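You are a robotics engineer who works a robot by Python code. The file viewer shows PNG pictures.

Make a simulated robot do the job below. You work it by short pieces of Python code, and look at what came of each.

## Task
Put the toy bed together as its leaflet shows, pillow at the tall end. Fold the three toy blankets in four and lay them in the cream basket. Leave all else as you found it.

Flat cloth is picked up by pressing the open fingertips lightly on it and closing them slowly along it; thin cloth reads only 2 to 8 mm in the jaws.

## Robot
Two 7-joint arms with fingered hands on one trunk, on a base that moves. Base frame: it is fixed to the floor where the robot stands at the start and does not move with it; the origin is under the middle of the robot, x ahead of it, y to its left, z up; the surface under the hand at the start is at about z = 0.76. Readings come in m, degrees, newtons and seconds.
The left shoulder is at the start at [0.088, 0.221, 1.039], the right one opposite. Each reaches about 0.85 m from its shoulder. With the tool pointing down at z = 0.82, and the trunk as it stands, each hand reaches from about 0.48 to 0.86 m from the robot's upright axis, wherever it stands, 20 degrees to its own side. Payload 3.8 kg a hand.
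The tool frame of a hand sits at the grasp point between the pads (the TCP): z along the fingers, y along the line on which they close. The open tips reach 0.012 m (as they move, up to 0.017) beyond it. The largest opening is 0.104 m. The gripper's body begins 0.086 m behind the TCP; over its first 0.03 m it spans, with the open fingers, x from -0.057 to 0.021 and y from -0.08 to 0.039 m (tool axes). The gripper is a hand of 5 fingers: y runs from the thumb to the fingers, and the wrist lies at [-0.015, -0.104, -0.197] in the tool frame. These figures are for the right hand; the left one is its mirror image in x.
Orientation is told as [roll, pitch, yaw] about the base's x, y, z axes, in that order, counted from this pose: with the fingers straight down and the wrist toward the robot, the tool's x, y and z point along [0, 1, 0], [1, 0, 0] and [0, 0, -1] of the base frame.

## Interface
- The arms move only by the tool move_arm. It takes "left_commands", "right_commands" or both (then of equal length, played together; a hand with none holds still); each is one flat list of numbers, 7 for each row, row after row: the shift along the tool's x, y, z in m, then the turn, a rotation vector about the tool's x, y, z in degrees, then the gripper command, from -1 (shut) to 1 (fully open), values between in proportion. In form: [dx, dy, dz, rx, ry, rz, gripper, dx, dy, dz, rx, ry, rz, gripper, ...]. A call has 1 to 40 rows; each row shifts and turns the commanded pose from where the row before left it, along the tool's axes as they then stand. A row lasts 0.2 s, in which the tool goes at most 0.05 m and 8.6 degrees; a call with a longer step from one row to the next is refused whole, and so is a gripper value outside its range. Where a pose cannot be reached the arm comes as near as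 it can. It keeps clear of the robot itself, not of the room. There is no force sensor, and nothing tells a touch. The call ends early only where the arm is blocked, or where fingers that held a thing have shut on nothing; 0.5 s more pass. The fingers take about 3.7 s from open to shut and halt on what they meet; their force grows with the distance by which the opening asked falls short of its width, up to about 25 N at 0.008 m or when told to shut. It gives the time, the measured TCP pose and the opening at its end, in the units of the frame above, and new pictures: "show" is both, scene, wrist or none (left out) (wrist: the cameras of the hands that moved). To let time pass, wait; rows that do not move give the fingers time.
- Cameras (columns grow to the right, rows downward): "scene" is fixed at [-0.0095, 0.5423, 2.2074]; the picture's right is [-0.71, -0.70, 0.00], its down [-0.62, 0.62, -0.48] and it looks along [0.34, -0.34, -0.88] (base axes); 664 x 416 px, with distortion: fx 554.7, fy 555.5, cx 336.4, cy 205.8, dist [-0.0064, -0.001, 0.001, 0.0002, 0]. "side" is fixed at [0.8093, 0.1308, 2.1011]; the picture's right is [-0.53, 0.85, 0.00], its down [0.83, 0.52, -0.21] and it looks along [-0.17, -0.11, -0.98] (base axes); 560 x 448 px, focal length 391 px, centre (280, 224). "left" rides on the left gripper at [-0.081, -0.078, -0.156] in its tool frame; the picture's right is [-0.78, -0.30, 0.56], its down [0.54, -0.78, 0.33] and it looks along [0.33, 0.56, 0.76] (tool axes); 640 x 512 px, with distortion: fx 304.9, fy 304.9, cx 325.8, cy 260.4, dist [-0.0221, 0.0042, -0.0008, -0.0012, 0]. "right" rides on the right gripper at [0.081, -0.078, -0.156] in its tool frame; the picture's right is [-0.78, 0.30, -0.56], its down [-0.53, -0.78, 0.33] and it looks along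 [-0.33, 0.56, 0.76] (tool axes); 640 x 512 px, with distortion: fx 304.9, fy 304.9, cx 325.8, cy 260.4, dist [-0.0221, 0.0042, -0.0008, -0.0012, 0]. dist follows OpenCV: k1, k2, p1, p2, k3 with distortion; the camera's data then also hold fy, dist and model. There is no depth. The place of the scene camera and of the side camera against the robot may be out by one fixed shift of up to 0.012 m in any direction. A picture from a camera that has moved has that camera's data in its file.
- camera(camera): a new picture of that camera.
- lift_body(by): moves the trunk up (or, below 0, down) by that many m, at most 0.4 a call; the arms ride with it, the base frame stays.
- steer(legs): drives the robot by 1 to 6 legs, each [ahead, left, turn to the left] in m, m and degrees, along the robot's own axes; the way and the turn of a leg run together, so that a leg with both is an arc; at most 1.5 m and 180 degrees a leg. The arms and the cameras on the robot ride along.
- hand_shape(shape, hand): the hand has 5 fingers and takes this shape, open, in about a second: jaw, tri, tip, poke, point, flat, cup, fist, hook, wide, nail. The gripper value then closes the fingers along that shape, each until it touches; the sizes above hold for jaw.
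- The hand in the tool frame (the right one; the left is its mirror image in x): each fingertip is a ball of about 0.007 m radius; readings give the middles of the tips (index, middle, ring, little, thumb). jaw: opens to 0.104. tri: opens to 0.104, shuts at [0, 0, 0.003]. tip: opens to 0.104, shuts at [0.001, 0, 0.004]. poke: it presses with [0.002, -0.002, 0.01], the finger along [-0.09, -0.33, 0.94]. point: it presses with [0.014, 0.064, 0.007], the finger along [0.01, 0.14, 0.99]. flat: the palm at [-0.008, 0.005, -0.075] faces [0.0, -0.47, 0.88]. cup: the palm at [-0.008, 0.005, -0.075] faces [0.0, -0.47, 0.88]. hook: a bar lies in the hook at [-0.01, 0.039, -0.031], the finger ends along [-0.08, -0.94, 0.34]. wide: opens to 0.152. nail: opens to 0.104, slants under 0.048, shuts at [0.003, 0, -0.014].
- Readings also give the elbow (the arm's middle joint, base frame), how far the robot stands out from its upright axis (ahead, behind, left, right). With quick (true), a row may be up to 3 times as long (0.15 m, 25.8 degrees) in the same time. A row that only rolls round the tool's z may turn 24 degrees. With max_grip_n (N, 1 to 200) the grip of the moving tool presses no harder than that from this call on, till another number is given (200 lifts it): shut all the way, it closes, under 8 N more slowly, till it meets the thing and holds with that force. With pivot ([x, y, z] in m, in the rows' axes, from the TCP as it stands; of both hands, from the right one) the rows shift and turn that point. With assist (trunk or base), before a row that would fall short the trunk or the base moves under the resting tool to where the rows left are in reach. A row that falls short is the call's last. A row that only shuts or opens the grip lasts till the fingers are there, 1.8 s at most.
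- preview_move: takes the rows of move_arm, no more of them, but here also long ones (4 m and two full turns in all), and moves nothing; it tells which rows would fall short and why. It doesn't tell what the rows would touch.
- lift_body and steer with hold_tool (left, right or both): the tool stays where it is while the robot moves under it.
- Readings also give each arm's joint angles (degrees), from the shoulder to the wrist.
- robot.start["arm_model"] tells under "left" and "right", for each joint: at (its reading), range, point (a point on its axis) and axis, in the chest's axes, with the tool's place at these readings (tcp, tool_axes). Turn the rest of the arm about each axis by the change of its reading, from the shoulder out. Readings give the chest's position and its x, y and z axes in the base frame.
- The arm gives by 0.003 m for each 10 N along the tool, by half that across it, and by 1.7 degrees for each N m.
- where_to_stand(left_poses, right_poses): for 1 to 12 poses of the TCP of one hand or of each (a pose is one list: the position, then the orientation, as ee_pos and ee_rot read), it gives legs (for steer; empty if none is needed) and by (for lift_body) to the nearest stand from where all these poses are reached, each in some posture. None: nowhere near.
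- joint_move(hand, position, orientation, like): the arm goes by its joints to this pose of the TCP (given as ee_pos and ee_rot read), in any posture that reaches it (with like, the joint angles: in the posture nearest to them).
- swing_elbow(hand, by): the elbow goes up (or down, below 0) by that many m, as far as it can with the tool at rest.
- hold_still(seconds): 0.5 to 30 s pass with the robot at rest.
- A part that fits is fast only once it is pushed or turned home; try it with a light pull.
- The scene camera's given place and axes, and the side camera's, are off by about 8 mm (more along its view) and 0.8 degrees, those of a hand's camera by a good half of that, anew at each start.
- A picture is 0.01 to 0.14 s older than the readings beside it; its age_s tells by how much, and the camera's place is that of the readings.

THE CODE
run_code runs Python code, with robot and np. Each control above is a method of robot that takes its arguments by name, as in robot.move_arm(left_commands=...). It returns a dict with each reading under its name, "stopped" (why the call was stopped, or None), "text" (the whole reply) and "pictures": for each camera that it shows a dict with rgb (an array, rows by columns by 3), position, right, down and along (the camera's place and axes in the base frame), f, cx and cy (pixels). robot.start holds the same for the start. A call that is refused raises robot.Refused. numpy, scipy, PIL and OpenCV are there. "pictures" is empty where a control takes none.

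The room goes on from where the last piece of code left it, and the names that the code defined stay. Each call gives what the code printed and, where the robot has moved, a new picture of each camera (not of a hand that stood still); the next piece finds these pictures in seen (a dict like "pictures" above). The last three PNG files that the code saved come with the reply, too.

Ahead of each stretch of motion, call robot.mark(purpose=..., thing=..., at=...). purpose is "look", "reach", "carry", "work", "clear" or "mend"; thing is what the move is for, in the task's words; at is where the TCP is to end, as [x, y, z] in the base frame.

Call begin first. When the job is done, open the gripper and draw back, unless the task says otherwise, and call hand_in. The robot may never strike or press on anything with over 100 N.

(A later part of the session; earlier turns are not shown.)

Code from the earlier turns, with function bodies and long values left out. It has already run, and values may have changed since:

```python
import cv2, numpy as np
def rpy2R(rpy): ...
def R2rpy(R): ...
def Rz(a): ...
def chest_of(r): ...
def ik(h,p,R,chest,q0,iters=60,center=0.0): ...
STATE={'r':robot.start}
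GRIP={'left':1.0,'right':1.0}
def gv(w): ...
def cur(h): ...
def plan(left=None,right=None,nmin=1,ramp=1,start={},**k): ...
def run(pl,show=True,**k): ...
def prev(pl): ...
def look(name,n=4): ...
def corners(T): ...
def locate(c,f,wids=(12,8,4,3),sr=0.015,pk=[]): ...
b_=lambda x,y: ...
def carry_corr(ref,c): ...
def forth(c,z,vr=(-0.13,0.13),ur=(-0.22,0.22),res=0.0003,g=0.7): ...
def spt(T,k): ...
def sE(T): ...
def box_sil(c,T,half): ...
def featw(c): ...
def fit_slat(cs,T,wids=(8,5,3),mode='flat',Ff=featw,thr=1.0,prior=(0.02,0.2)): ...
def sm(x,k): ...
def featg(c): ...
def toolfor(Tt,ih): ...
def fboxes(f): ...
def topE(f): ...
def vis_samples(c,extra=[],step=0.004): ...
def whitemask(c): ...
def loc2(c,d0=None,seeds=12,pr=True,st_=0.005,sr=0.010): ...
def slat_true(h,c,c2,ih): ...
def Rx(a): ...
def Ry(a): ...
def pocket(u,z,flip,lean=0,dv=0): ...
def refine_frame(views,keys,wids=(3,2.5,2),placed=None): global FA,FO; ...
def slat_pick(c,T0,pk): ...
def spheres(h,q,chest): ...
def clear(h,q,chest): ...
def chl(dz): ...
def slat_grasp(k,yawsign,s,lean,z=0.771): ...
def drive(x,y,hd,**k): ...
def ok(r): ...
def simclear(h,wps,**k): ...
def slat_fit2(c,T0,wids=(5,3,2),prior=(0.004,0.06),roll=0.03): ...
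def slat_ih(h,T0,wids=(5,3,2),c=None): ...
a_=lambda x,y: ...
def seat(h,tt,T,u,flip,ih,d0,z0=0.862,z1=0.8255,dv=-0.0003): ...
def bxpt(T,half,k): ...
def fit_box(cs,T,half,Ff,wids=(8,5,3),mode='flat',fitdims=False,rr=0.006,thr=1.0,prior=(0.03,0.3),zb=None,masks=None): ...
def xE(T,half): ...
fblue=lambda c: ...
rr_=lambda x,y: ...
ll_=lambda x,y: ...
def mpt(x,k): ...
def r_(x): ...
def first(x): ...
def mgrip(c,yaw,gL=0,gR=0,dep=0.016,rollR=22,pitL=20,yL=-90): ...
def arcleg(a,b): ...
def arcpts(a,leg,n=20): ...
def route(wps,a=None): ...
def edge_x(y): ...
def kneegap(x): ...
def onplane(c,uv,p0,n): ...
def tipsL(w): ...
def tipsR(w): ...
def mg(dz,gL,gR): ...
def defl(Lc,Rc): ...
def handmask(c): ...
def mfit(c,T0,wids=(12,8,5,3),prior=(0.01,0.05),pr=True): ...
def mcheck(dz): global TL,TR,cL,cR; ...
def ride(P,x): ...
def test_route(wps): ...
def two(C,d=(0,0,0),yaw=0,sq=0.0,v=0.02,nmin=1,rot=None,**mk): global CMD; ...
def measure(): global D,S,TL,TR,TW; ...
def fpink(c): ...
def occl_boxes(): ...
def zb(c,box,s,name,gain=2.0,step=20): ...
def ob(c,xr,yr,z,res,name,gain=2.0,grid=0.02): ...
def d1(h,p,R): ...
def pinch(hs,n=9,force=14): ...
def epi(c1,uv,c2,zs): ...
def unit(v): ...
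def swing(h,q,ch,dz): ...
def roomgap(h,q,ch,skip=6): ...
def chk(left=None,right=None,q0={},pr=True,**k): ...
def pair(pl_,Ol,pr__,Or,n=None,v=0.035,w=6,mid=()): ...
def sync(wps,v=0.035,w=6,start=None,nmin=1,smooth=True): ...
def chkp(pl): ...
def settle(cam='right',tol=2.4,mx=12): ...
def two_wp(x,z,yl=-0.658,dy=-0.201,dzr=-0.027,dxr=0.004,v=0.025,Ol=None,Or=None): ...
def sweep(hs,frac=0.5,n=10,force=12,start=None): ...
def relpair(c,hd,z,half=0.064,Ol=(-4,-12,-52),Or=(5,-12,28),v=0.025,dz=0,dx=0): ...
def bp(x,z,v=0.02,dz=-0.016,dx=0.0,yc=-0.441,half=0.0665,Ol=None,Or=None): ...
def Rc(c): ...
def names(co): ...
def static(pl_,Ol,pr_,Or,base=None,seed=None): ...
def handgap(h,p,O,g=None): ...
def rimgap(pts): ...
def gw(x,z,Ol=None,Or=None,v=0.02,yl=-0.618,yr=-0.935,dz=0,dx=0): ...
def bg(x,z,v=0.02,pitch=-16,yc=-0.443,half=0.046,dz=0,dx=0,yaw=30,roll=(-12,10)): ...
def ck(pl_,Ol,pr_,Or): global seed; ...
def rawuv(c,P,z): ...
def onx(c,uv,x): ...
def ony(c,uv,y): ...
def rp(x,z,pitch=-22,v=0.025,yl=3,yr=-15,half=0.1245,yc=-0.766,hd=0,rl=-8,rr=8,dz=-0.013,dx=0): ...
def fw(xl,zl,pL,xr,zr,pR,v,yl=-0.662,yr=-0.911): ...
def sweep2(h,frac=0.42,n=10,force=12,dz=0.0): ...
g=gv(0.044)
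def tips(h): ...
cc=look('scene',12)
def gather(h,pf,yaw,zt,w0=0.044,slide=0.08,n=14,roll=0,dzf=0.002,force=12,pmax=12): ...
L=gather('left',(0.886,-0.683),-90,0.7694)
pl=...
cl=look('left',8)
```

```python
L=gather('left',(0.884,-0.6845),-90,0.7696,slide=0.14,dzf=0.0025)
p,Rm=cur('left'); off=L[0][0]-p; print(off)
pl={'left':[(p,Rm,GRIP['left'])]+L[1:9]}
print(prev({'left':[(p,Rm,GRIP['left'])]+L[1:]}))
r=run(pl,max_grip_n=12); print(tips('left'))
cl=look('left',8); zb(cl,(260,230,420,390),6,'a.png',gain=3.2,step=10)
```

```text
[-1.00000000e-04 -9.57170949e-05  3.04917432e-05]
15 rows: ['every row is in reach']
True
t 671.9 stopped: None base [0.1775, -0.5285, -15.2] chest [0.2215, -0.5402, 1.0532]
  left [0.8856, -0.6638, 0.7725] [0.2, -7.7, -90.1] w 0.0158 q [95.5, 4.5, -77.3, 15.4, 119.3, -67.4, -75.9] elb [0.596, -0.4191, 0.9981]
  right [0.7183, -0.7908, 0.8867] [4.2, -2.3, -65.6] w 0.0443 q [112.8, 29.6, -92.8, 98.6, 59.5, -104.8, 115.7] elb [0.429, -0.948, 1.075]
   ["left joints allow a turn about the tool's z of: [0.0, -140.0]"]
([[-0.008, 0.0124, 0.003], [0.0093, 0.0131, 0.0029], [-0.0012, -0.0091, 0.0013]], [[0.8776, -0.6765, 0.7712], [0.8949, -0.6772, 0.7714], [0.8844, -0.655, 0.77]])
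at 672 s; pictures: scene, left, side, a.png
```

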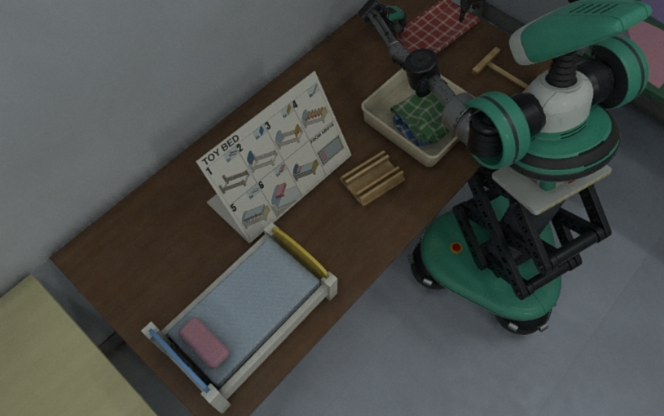

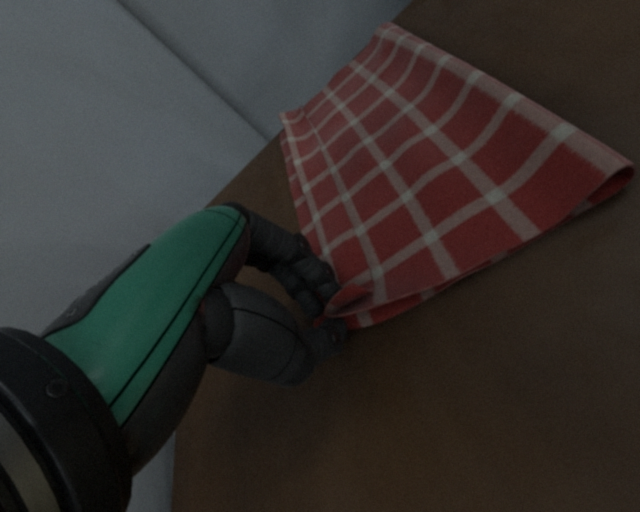

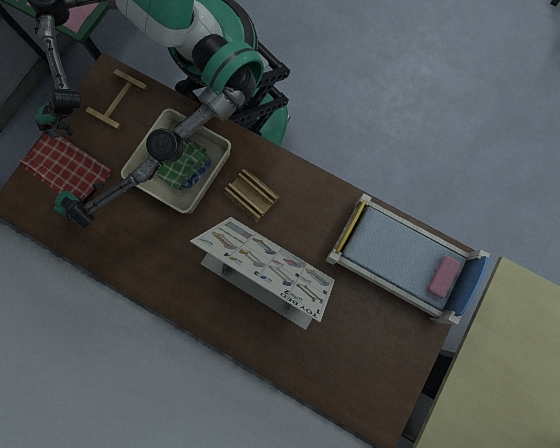

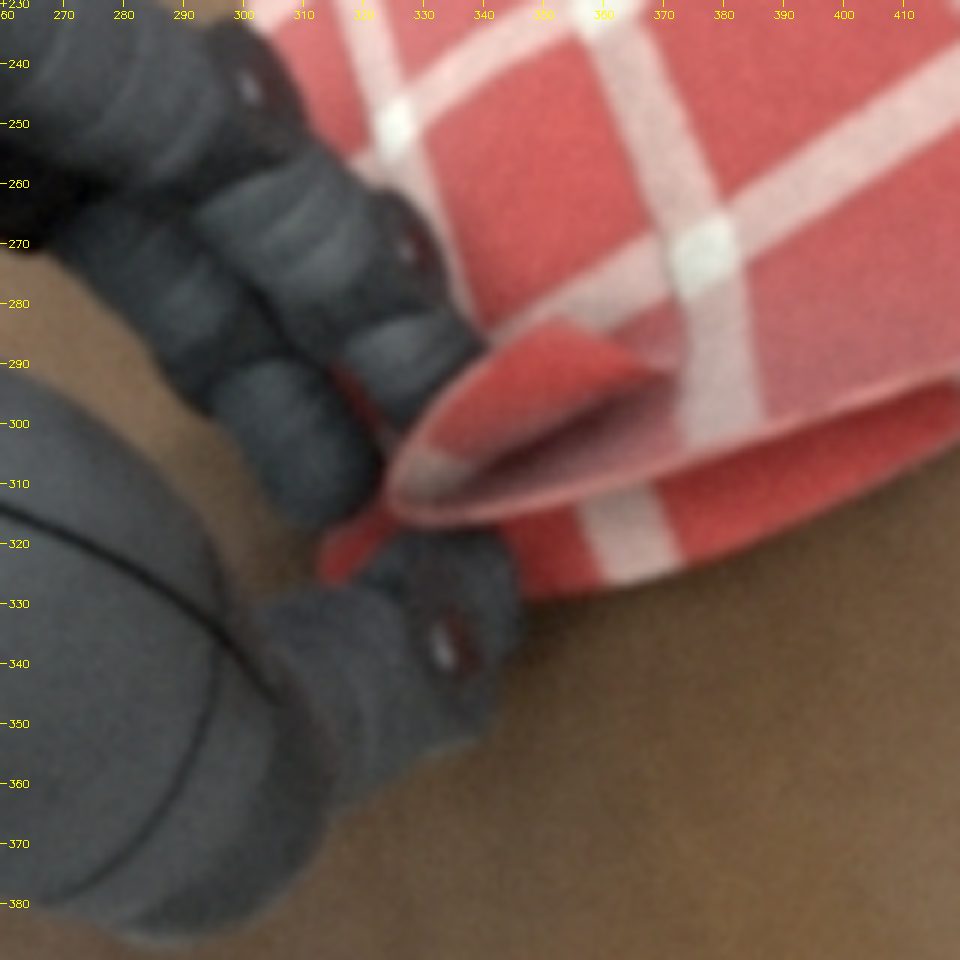

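```python
p,Rm=cur('left')
r=run({'left':[L[8]]+L[9:]},show=False,max_grip_n=12); print(r['left_gripper_width'],tips('left'))
cl=look('left',6); zb(cl,(260,230,420,390),5,'a.png',gain=3.2,step=10)
seed={h:STATE['r'][h+'_joint angles'] for h in('left','right')}
for pl_,Ol in[((0.878,-0.668,0.786),(0,-30,-92)),((0.878,-0.668,0.786),(0,-22,-92)),((0.878,-0.668,0.79),(0,-33,-95))]:
  for pr_,Or in[((0.752,-0.648,0.769),(4,0,-88)),((0.752,-0.648,0.769),(8,-3,-88))]:
    ck(pl_,list(Ol),pr_,list(Or))
```

```text
0.0126 ([[-0.0074, 0.0106, 0.0035], [0.0084, 0.0091, 0.0005], [-0.0017, -0.0057, 0.0002]], [[0.8786, -0.678, 0.771], [0.8944, -0.6759, 0.7736], [0.8843, -0.6614, 0.7706]])
gapL 0.039 gapR 0.049 between 0.020 (np.int64(-6), np.int64(-6)) [0. 0.] [ 85.  14. -60.  27. 127. -66. -87.] [ 101.   -7.  -98.   59.   63. -107.  138.]
    rim 0.065 0.022 dist 0.129
gapL 0.039 gapR 0.043 between 0.013 (np.int64(-6), np.int64(-6)) [0. 0.] [ 85.  14. -60.  27. 127. -66. -87.] [ 101.   -6.  -99.   62.   59. -107.  142.]
    rim 0.065 0.017 dist 0.129
gapL 0.061 gapR 0.049 between -0.003 (np.int64(-6), np.int64(-6)) [0. 0.] [ 89.  14. -66.  28. 123. -65. -81.] [ 101.   -7.  -98.   59.   63. -107.  138.]
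    rim 0.077 0.022 dist 0.129
gapL 0.061 gapR 0.043 between -0.011 (np.int64(-6), np.int64(-6)) [0. 0.] [ 89.  14. -66.  28. 123. -65. -81.] [ 101.   -6.  -99.   62.   59. -107.  142.]
    rim 0.077 0.017 dist 0.129
gapL 0.033 gapR 0.049 between 0.027 (np.int64(-6), np.int64(-6)) [0.002 0.   ] [ 88.   6. -40.  11. 112. -76. -95.] [ 101.   -7.  -98.   59.   63. -107.  138.]
    rim 0.07 0.022 dist 0.129
gapL 0.033 gapR 0.043 between 0.021 (np.int64(-6), np.int64(-6)) [0.002 0.   ] [ 88.   6. -40.  11. 112. -76. -95.] [ 101.   -6.  -99.   62.   59. -107.  142.]
    rim 0.07 0.017 dist 0.129
at 674 s; pictures: scene, left, side, a.png
```

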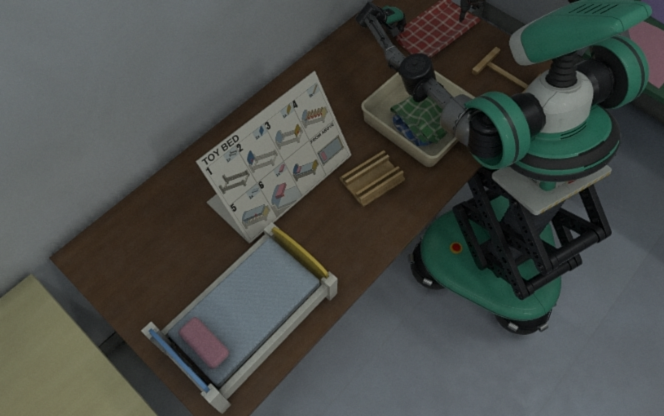

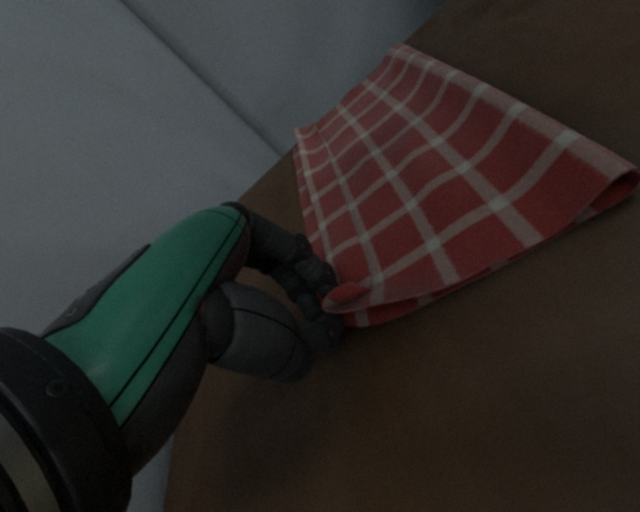

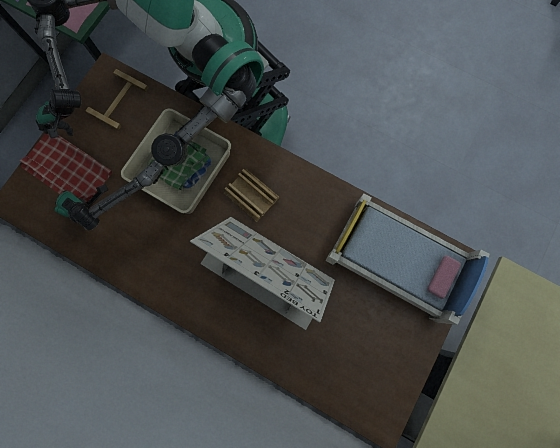

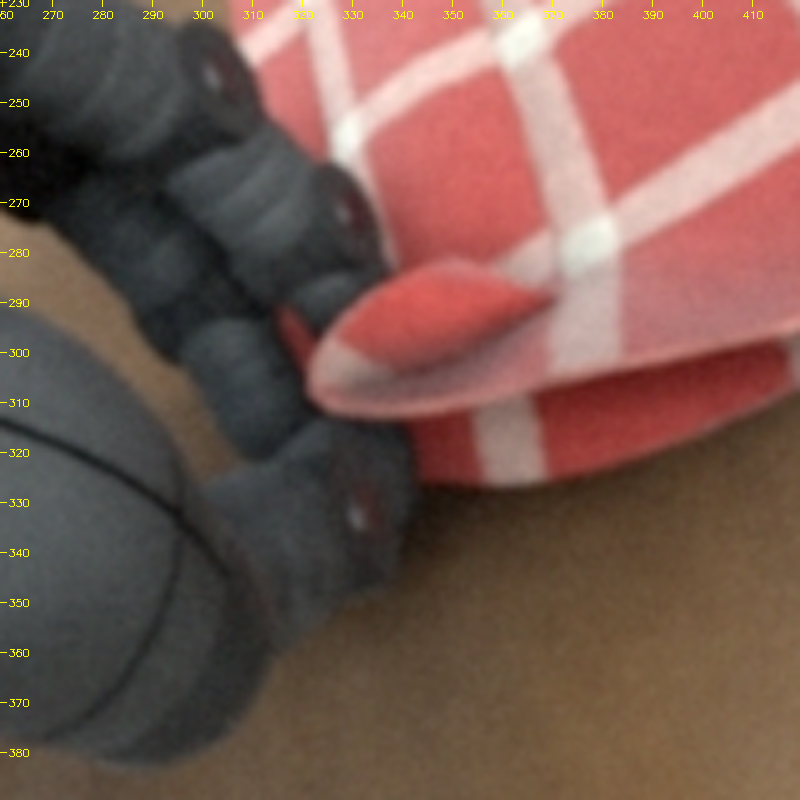

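```python
robot.mark(purpose='reach',thing='red toy blanket (crease corner of the left end)',at=[0.752,-0.648,0.769])
pl=plan(left=[((0.883,-0.668,0.782),(0,-17,-90),-1,0.005),((0.879,-0.669,0.792),(0,-31,-92),-1,0.006)],w=4)
chkp(pl); print(prev(pl)); r=run(pl)
cl=look('left',8); zb(cl,(260,180,640,420),2.5,'a.png',gain=3.0,step=20); zb(cl,(280,250,420,390),6,'b.png',gain=3.2,step=10)
cc=look('scene',10); zb(cc,(375,5,465,70),10,'c.png',gain=2.4,step=10)
```

```text
7 rows; gaps L,R,between, -err [ 0.042  0.196  0.148 -0.   ] {'left': ([83.0, 12.0, -48.0, 27.0, 116.0, -69.0, -86.0], [0.59, -0.37, 0.95])}
7 rows: ['every row is in reach']
True
t 676.1 stopped: None base [0.1775, -0.5285, -15.2] chest [0.2235, -0.5408, 1.053]
  left [0.8785, -0.6704, 0.7821] [0.0, -30.7, -92.1] w 0.0108 q [85.3, 14.4, -62.3, 27.8, 130.2, -65.4, -88.1] elb [0.5969, -0.364, 0.955]
  right [0.7196, -0.7912, 0.8857] [4.2, -2.2, -65.6] w 0.0443 q [112.9, 29.6, -92.8, 98.6, 59.5, -104.9, 115.7] elb [0.4281, -0.9479, 1.075]
   ["left joints allow a turn about the tool's z of: [0.0, -40.0]"]
at 676 s; pictures: scene, left, side, a.png, b.png, c.png
```

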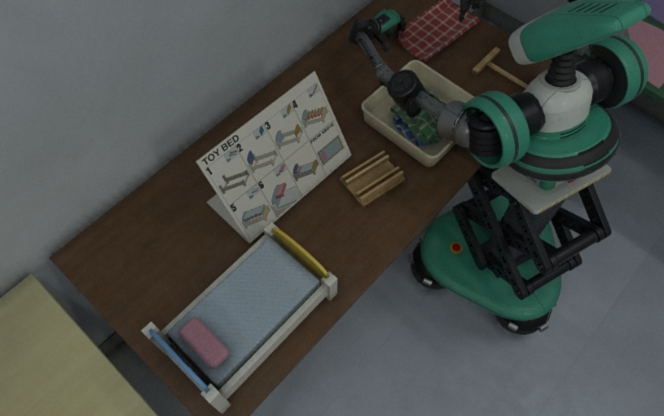

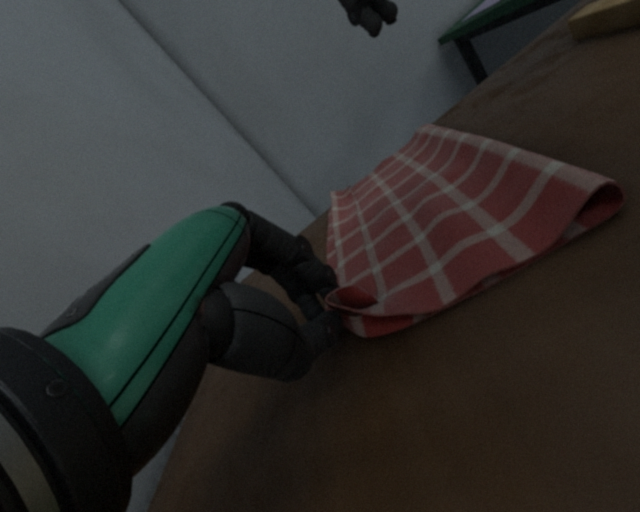

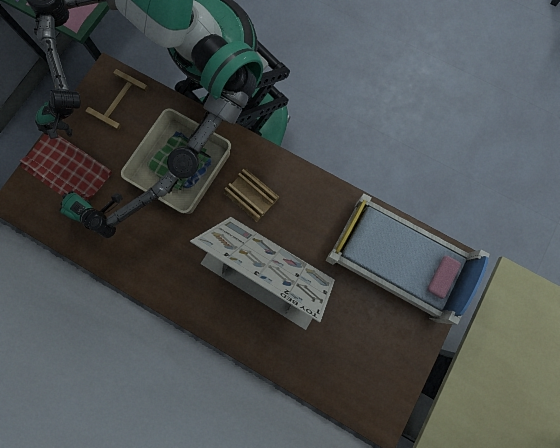

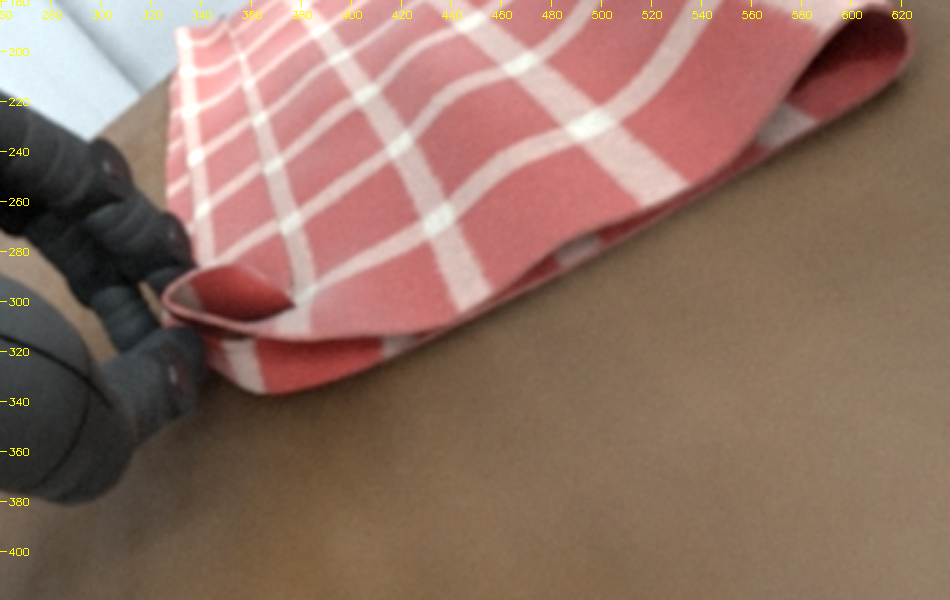

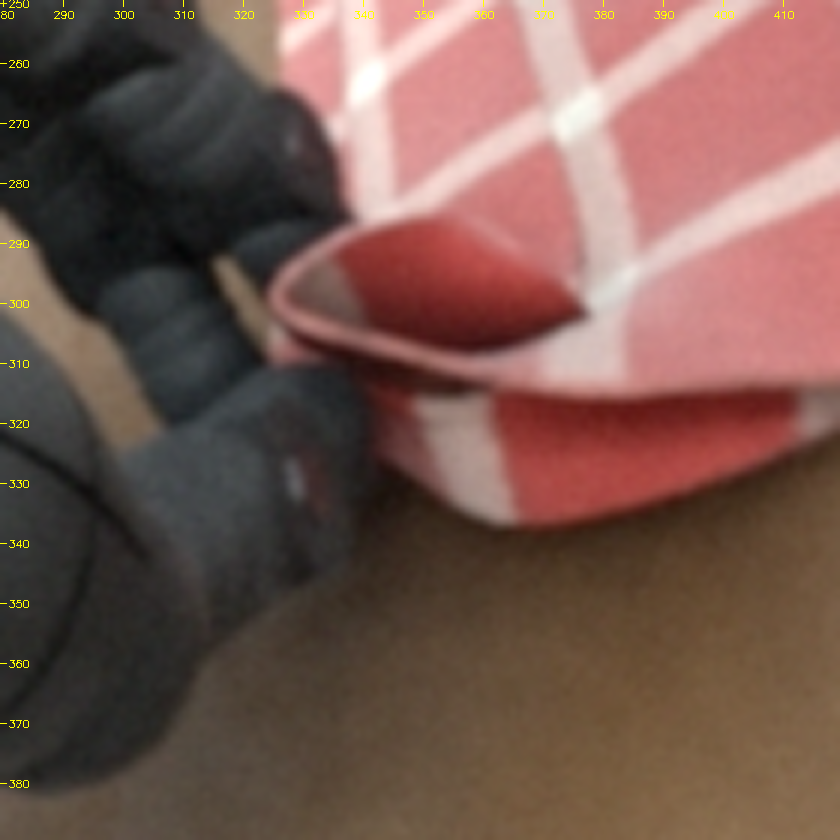

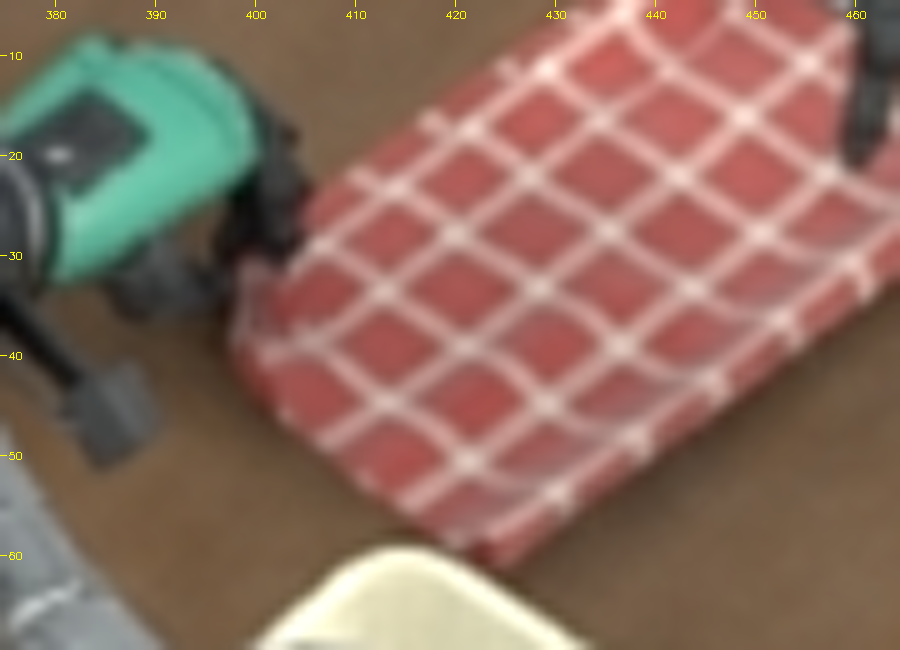

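```python
g=gv(0.044)
pl=plan(right=[((0.74,-0.68,0.85),(3,0,-84),g,0.035),((0.747,-0.65,0.805),(3,0,-87),g,0.02)])
chkp(pl); print(prev(pl)); print(min(rimgap(handgap('right',a[0],a[1])) for a in pl['right']))
ck(cur('left')[0],cur('left')[1],(0.747,-0.648,0.768),[3,0,-87])
r=run(pl)
cr=look('right',8); cl=look('left',8)
ob(cr,(0.70,0.90),(-0.76,-0.58),0.764,0.00022,'a.png',gain=2.6,grid=0.01)
zb(cr,(130,170,430,470),3,'b.png',gain=3.0,step=20)
print(tips('right'))
```

```text
8 rows; gaps L,R,between, -err [ 0.033  0.085  0.051 -0.   ] {'right': ([115.0, -7.0, -112.0, 63.0, 83.0, -101.0, 140.0], [0.49, -0.78, 1.08])}
8 rows: ['every row is in reach']
True
0.0401902820511005
gapL 0.033 gapR 0.048 between 0.020 (np.int64(-6), np.int64(-6)) [0. 0.] [ 85.  14. -60.  27. 128. -66. -88.] [ 101.   -6.  -99.   61.   64. -107.  138.]
    rim 0.063 0.02 dist 0.134
t 678.2 stopped: None base [0.1775, -0.5285, -15.2] chest [0.2226, -0.5407, 1.0538]
  left [0.8783, -0.6704, 0.782] [0.0, -30.7, -92.1] w 0.0108 q [85.3, 14.1, -62.2, 27.1, 130.2, -65.6, -88.4] elb [0.5971, -0.3658, 0.956]
  right [0.7474, -0.6496, 0.8051] [2.8, 0.2, -87.0] w 0.0443 q [106.0, -5.1, -98.4, 62.6, 68.0, -108.8, 137.4] elb [0.4952, -0.786, 1.0419]
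   ["right joints allow a turn about the tool's z of: [30.0, -220.0]"]
([[0.0096, 0.0293, 0.0045], [-0.0077, 0.0289, 0.0024], [0.0, -0.0298, 0.0029]], [[0.7587, -0.6783, 0.801], [0.7413, -0.6788, 0.8022], [0.746, -0.6198, 0.8023]])
at 678 s; pictures: scene, right, side, a.png, b.png
```

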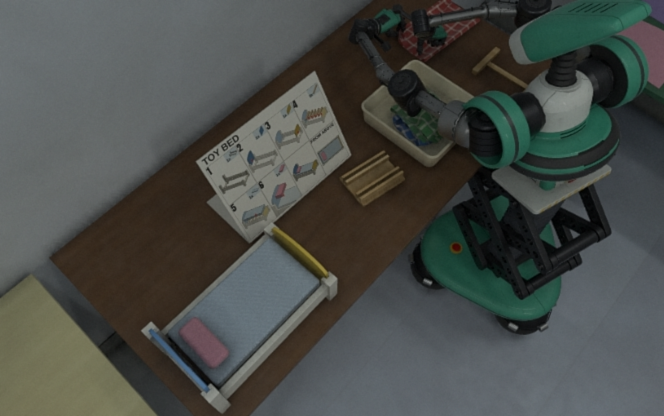

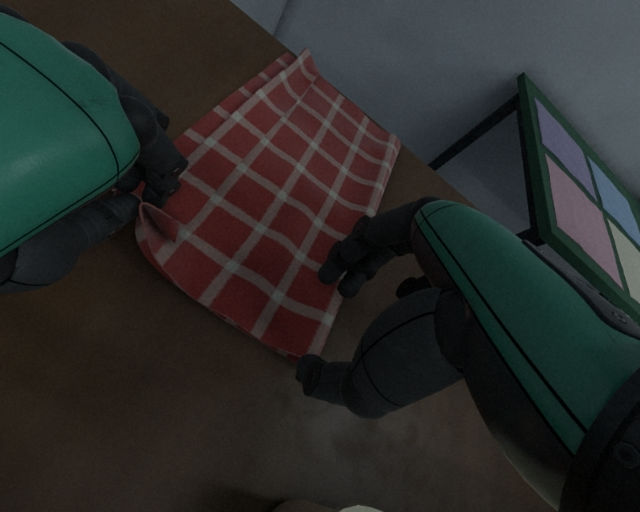

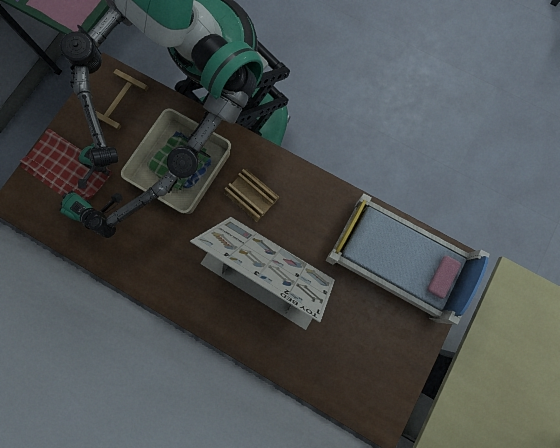

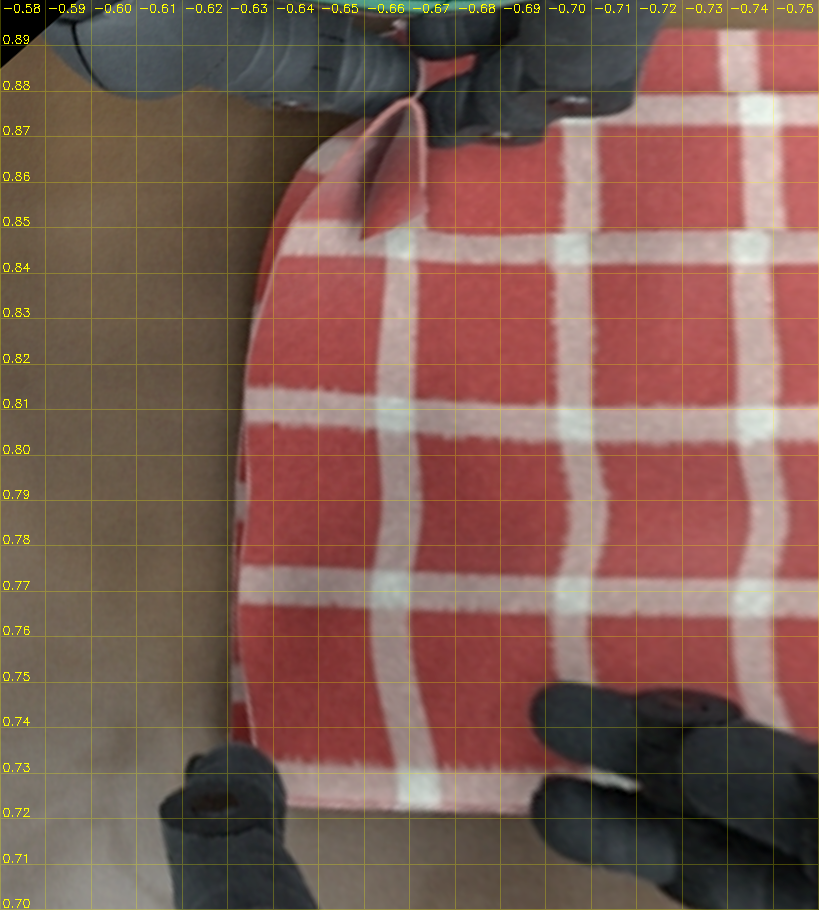

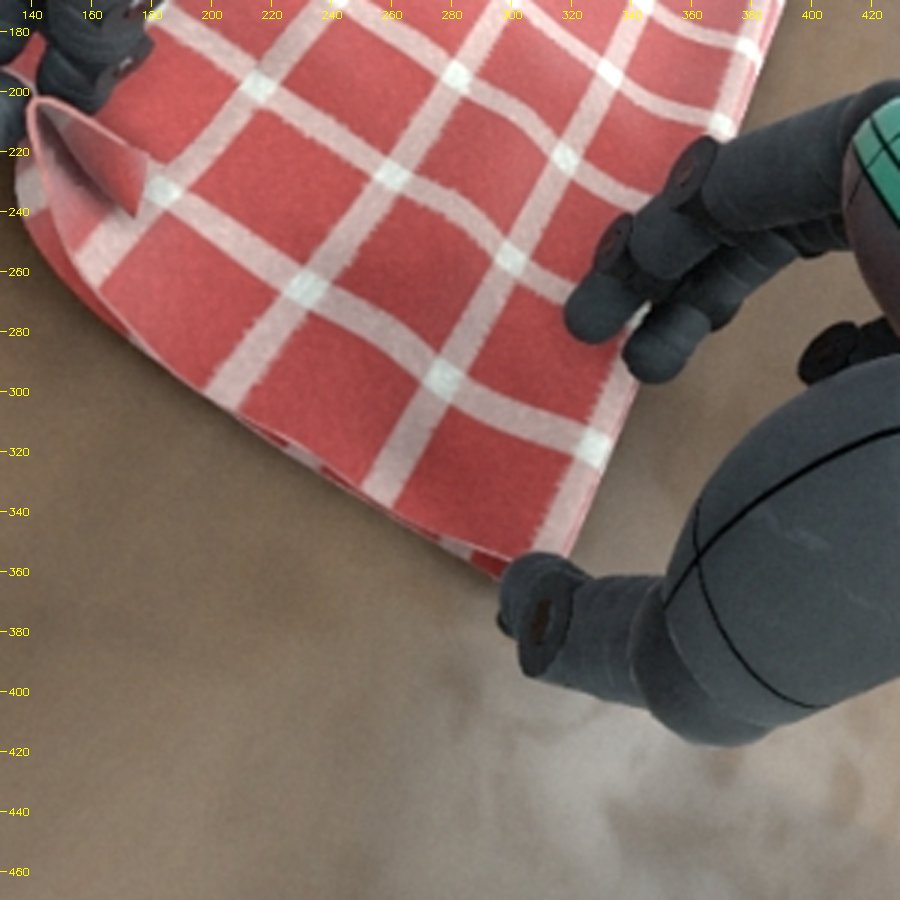

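```python
L=gather('right',(0.7465,-0.678),-87,0.7640,slide=0.16,n=11,roll=3,dzf=0.002,pmax=8)
pl=plan(right=[(L[0][0],L[0][1],g,0.008)]); chkp(pl)
print(min(rimgap(handgap('right',a[0],a[1])) for a in L)); ck(cur('left')[0],cur('left')[1],L[-1][0],L[-1][1])
r=run(pl,show=False); print(L[0][0],r['right_ee_pos'],tips('right'))
r=run({'right':L},max_grip_n=12); print(tips('right'))
cr=look('right',8); zb(cr,(100,150,400,420),3.2,'a.png',gain=3.0,step=20)
cl=look('left',8); zb(cl,(280,120,640,400),2.6,'b.png',gain=3.0,step=20)
```

```text
6 rows; gaps L,R,between, -err [ 0.033  0.044  0.011 -0.   ] {'right': ([108.0, -10.0, -111.0, 60.0, 76.0, -102.0, 141.0], [0.5, -0.76, 1.05])}
0.016091799801592373
gapL 0.033 gapR 0.035 between 0.003 (np.int64(-6), np.int64(-6)) [0. 0.] [ 85.  13. -60.  26. 128. -66. -89.] [ 101.   -9. -103.   58.   61. -110.  138.]
    rim 0.063 0.023 dist 0.134
[ 0.74476351 -0.64886573  0.7682801 ] [0.7451, -0.6485, 0.7699] ([[0.0096, 0.0293, 0.0045], [-0.009, 0.0279, 0.0035], [0.0, -0.0298, 0.0029]], [[0.7564, -0.6775, 0.7677], [0.7377, -0.677, 0.7676], [0.7438, -0.619, 0.7652]])
t 682.9 stopped: None base [0.1775, -0.5285, -15.2] chest [0.2224, -0.5405, 1.0534]
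  left [0.8778, -0.6703, 0.7816] [0.0, -30.7, -92.1] w 0.0108 q [85.3, 14.1, -62.2, 27.3, 130.2, -65.5, -88.3] elb [0.5969, -0.3652, 0.9549]
  right [0.7455, -0.6604, 0.7689] [3.4, -8.2, -87.0] w 0.0083 q [100.7, -8.5, -101.4, 59.0, 59.4, -111.1, 137.9] elb [0.494, -0.7689, 1.0131]
   ["right joints allow a turn about the tool's z of: [30.0, -220.0]"]
([[0.0083, 0.0071, 0.003], [-0.0097, 0.0089, 0.002], [0.0009, -0.004, -0.0002]], [[0.7543, -0.6673, 0.7674], [0.7364, -0.6701, 0.7676], [0.7462, -0.6564, 0.7686]])
at 683 s; pictures: scene, right, side, a.png, b.png
```

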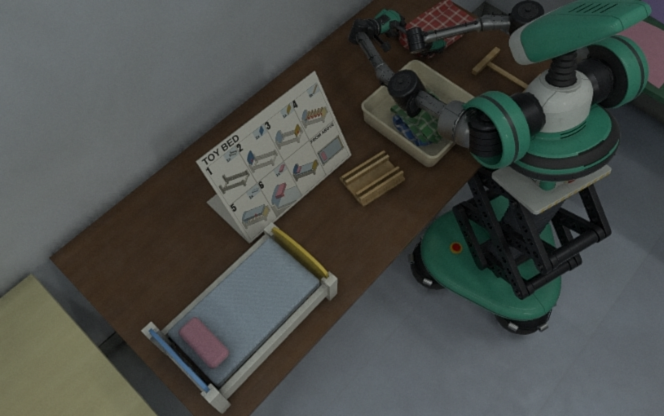

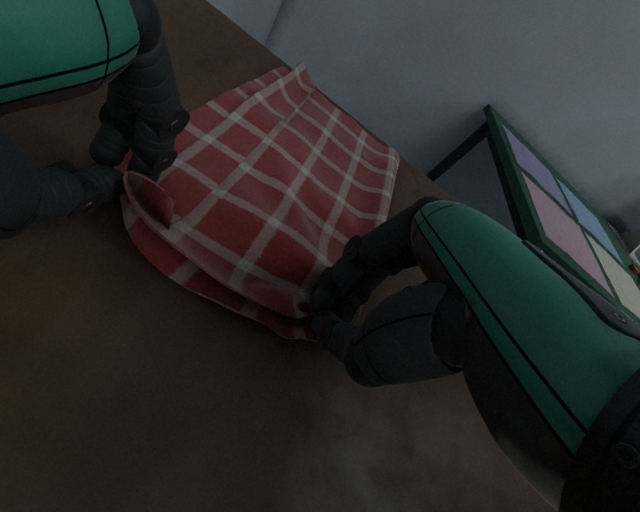

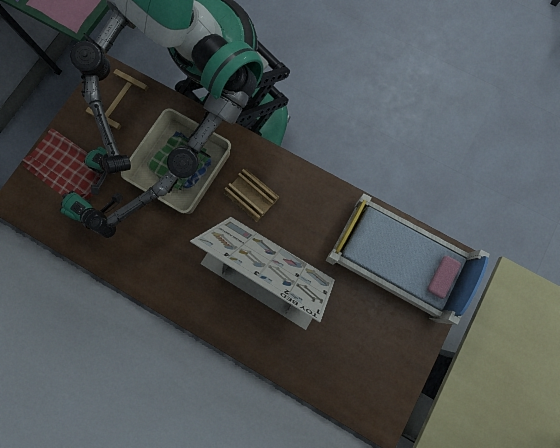

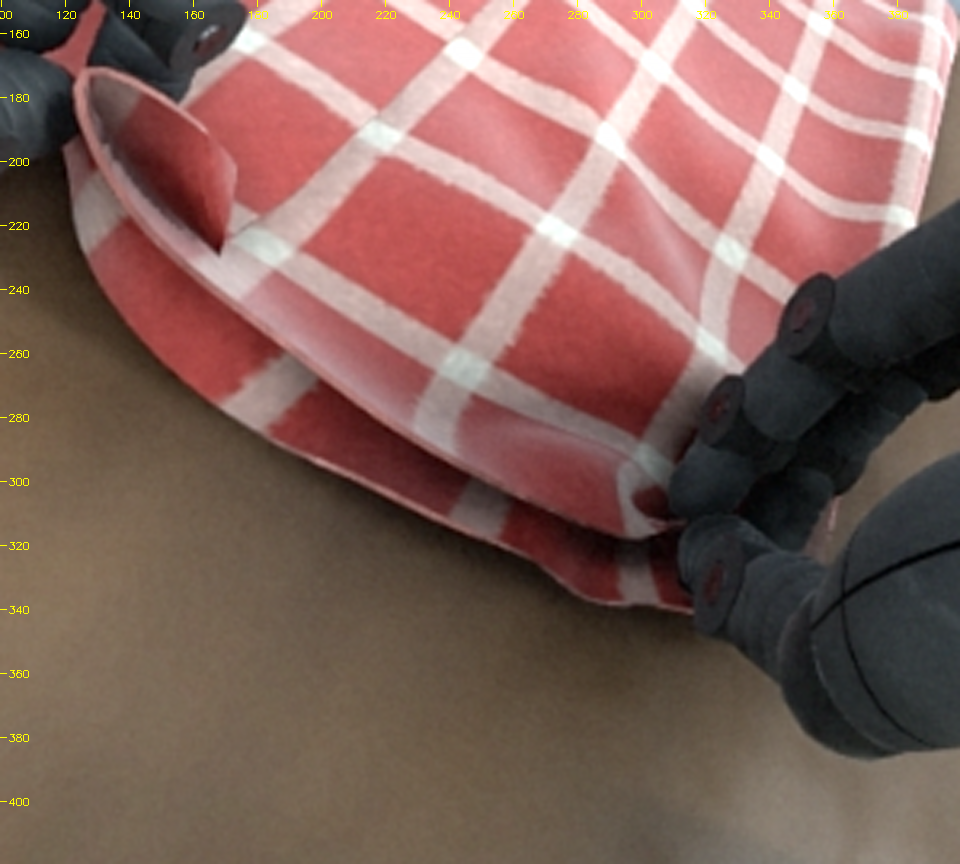

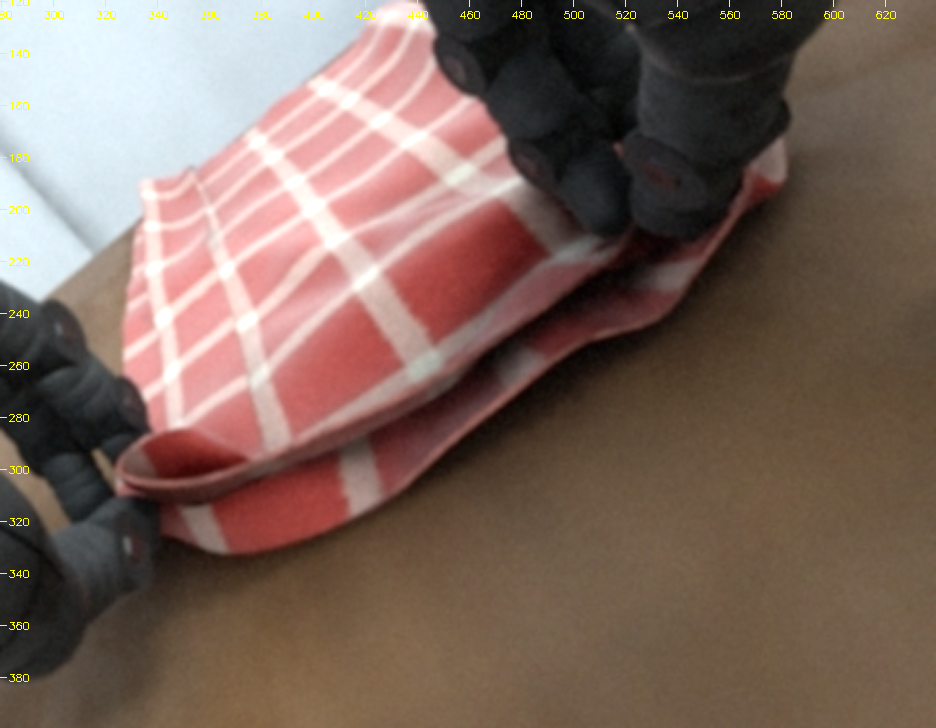

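```python
def pr2(c,hd,z,Ol,Or,v=0.03,half=0.0665,dz=0):
    Rm=Rz(hd); c=np.r_[c,z]
    return (c+Rm@[0,half,dz/2],Ol,c+Rm@[0,-half,-dz/2],Or,v)
wps=[pr2((0.811,-0.666),-94,0.793,(0,-32,-93),(4,0,-84),0.01,dz=0.0),
     pr2((0.803,-0.667),-90,0.835,(0,-33,-94),(7,0,-70)),
     pr2((0.775,-0.675),-78,0.905,(-5,-31,-91),(9,-4,-50)),
     pr2((0.742,-0.683),-62,0.975,(-9,-30,-83),(11,-11,-30)),
     pr2((0.703,-0.680),-42,1.05,(-10,-28,-68),(10,-19,-11)),
     pr2((0.66,-0.665),-15,1.14,(-10,-26,-40),(10,-26,10))]
pl=sync(wps); chkp(pl); print(prev(pl))
ch=chest_of(STATE['r']); Q={h:np.array(STATE['r'][h+'_joint angles']) for h in('left','right')}
for i in range(len(pl['left'])):
    for h in pl: Q[h]=ik(h,pl[h][i][0],pl[h][i][1],ch,Q[h],25,0.05)[0]
    A,ra=spheres('left',Q['left'],ch); B,rb=spheres('right',Q['right'],ch); dd=np.linalg.norm(A[:,None]-B[None],axis=2)-ra[:,None]-rb[None]
    print(i,round(dd.min(),3),end='; ')
```

```text
21 rows; gaps L,R,between, -err [ 0.032  0.037  0.005 -0.   ] {'left': ([105.0, 49.0, -46.0, 121.0, 74.0, -77.0, 47.0], [0.57, -0.19, 1.06]), 'right': ([128.0, 60.0, -72.0, 121.0, 84.0, -62.0, 48.0], [0.29, -1.03, 1.12])}
hand distance [0.1301 0.1339 0.133 ]
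21 rows: ['every row is in reach']
True
0 0.005; 1 0.013; 2 0.028; 3 0.042; 4 0.045; 5 0.05; 6 0.054; 7 0.06; 8 0.068; 9 0.078; 10 0.086; 11 0.086; 12 0.086; 13 0.086; 14 0.087; 15 0.088; 16 0.087; 17 0.086; 18 0.086; 19 0.087; 20 0.089; 21 0.091;
at 683 s; pictures: scene, side
```

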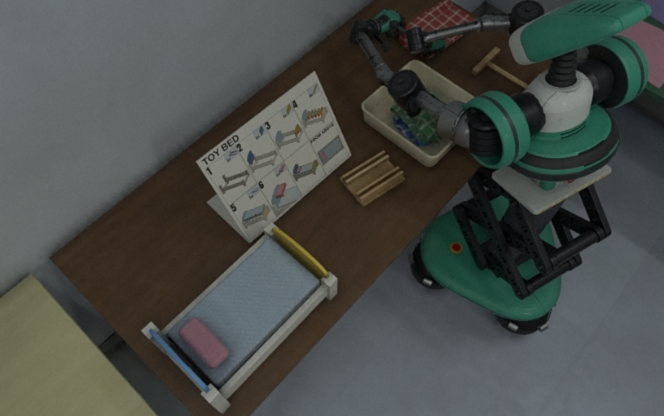

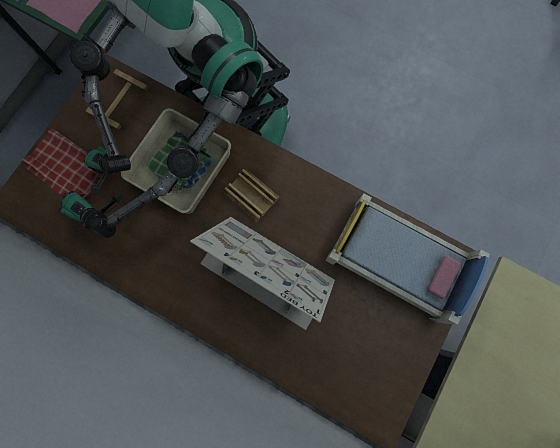

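```python
robot.mark(purpose='carry',thing='red toy blanket',at=[0.66,-0.665,1.14])
r=run(pl); settle('left')
cl=look('left',6); cr=look('right',6); cc=look('scene',6); cs=look('side',6)
zb(cl,(300,130,640,512),2.6,'a.png',gain=2.3)
zb(cr,(20,150,370,512),2.6,'b.png',gain=2.3)
zb(cc,(400,0,520,90),8,'c.png',gain=2.0,step=10)
```

```text
t 687.5 stopped: None base [0.1775, -0.5285, -15.2] chest [0.2229, -0.5408, 1.0533]
  left [0.6784, -0.6003, 1.1404] [-9.9, -25.8, -40.1] w 0.0068 q [133.0, 58.3, -77.1, 120.9, 84.6, -60.2, 50.1] elb [0.5291, -0.1529, 1.1309]
  right [0.6449, -0.7306, 1.1376] [10.2, -25.9, 9.8] w 0.004 q [125.4, 59.4, -69.5, 121.3, 83.5, -62.6, 47.8] elb [0.293, -1.035, 1.1111]
   ["left joints allow a turn about the tool's z of: [190.0, -160.0]", "right joints allow a turn about the tool's z of: [160.0, -190.0]"]
settle 11 0
at 690 s; pictures: scene, right, left, side, a.png, b.png, c.png
```

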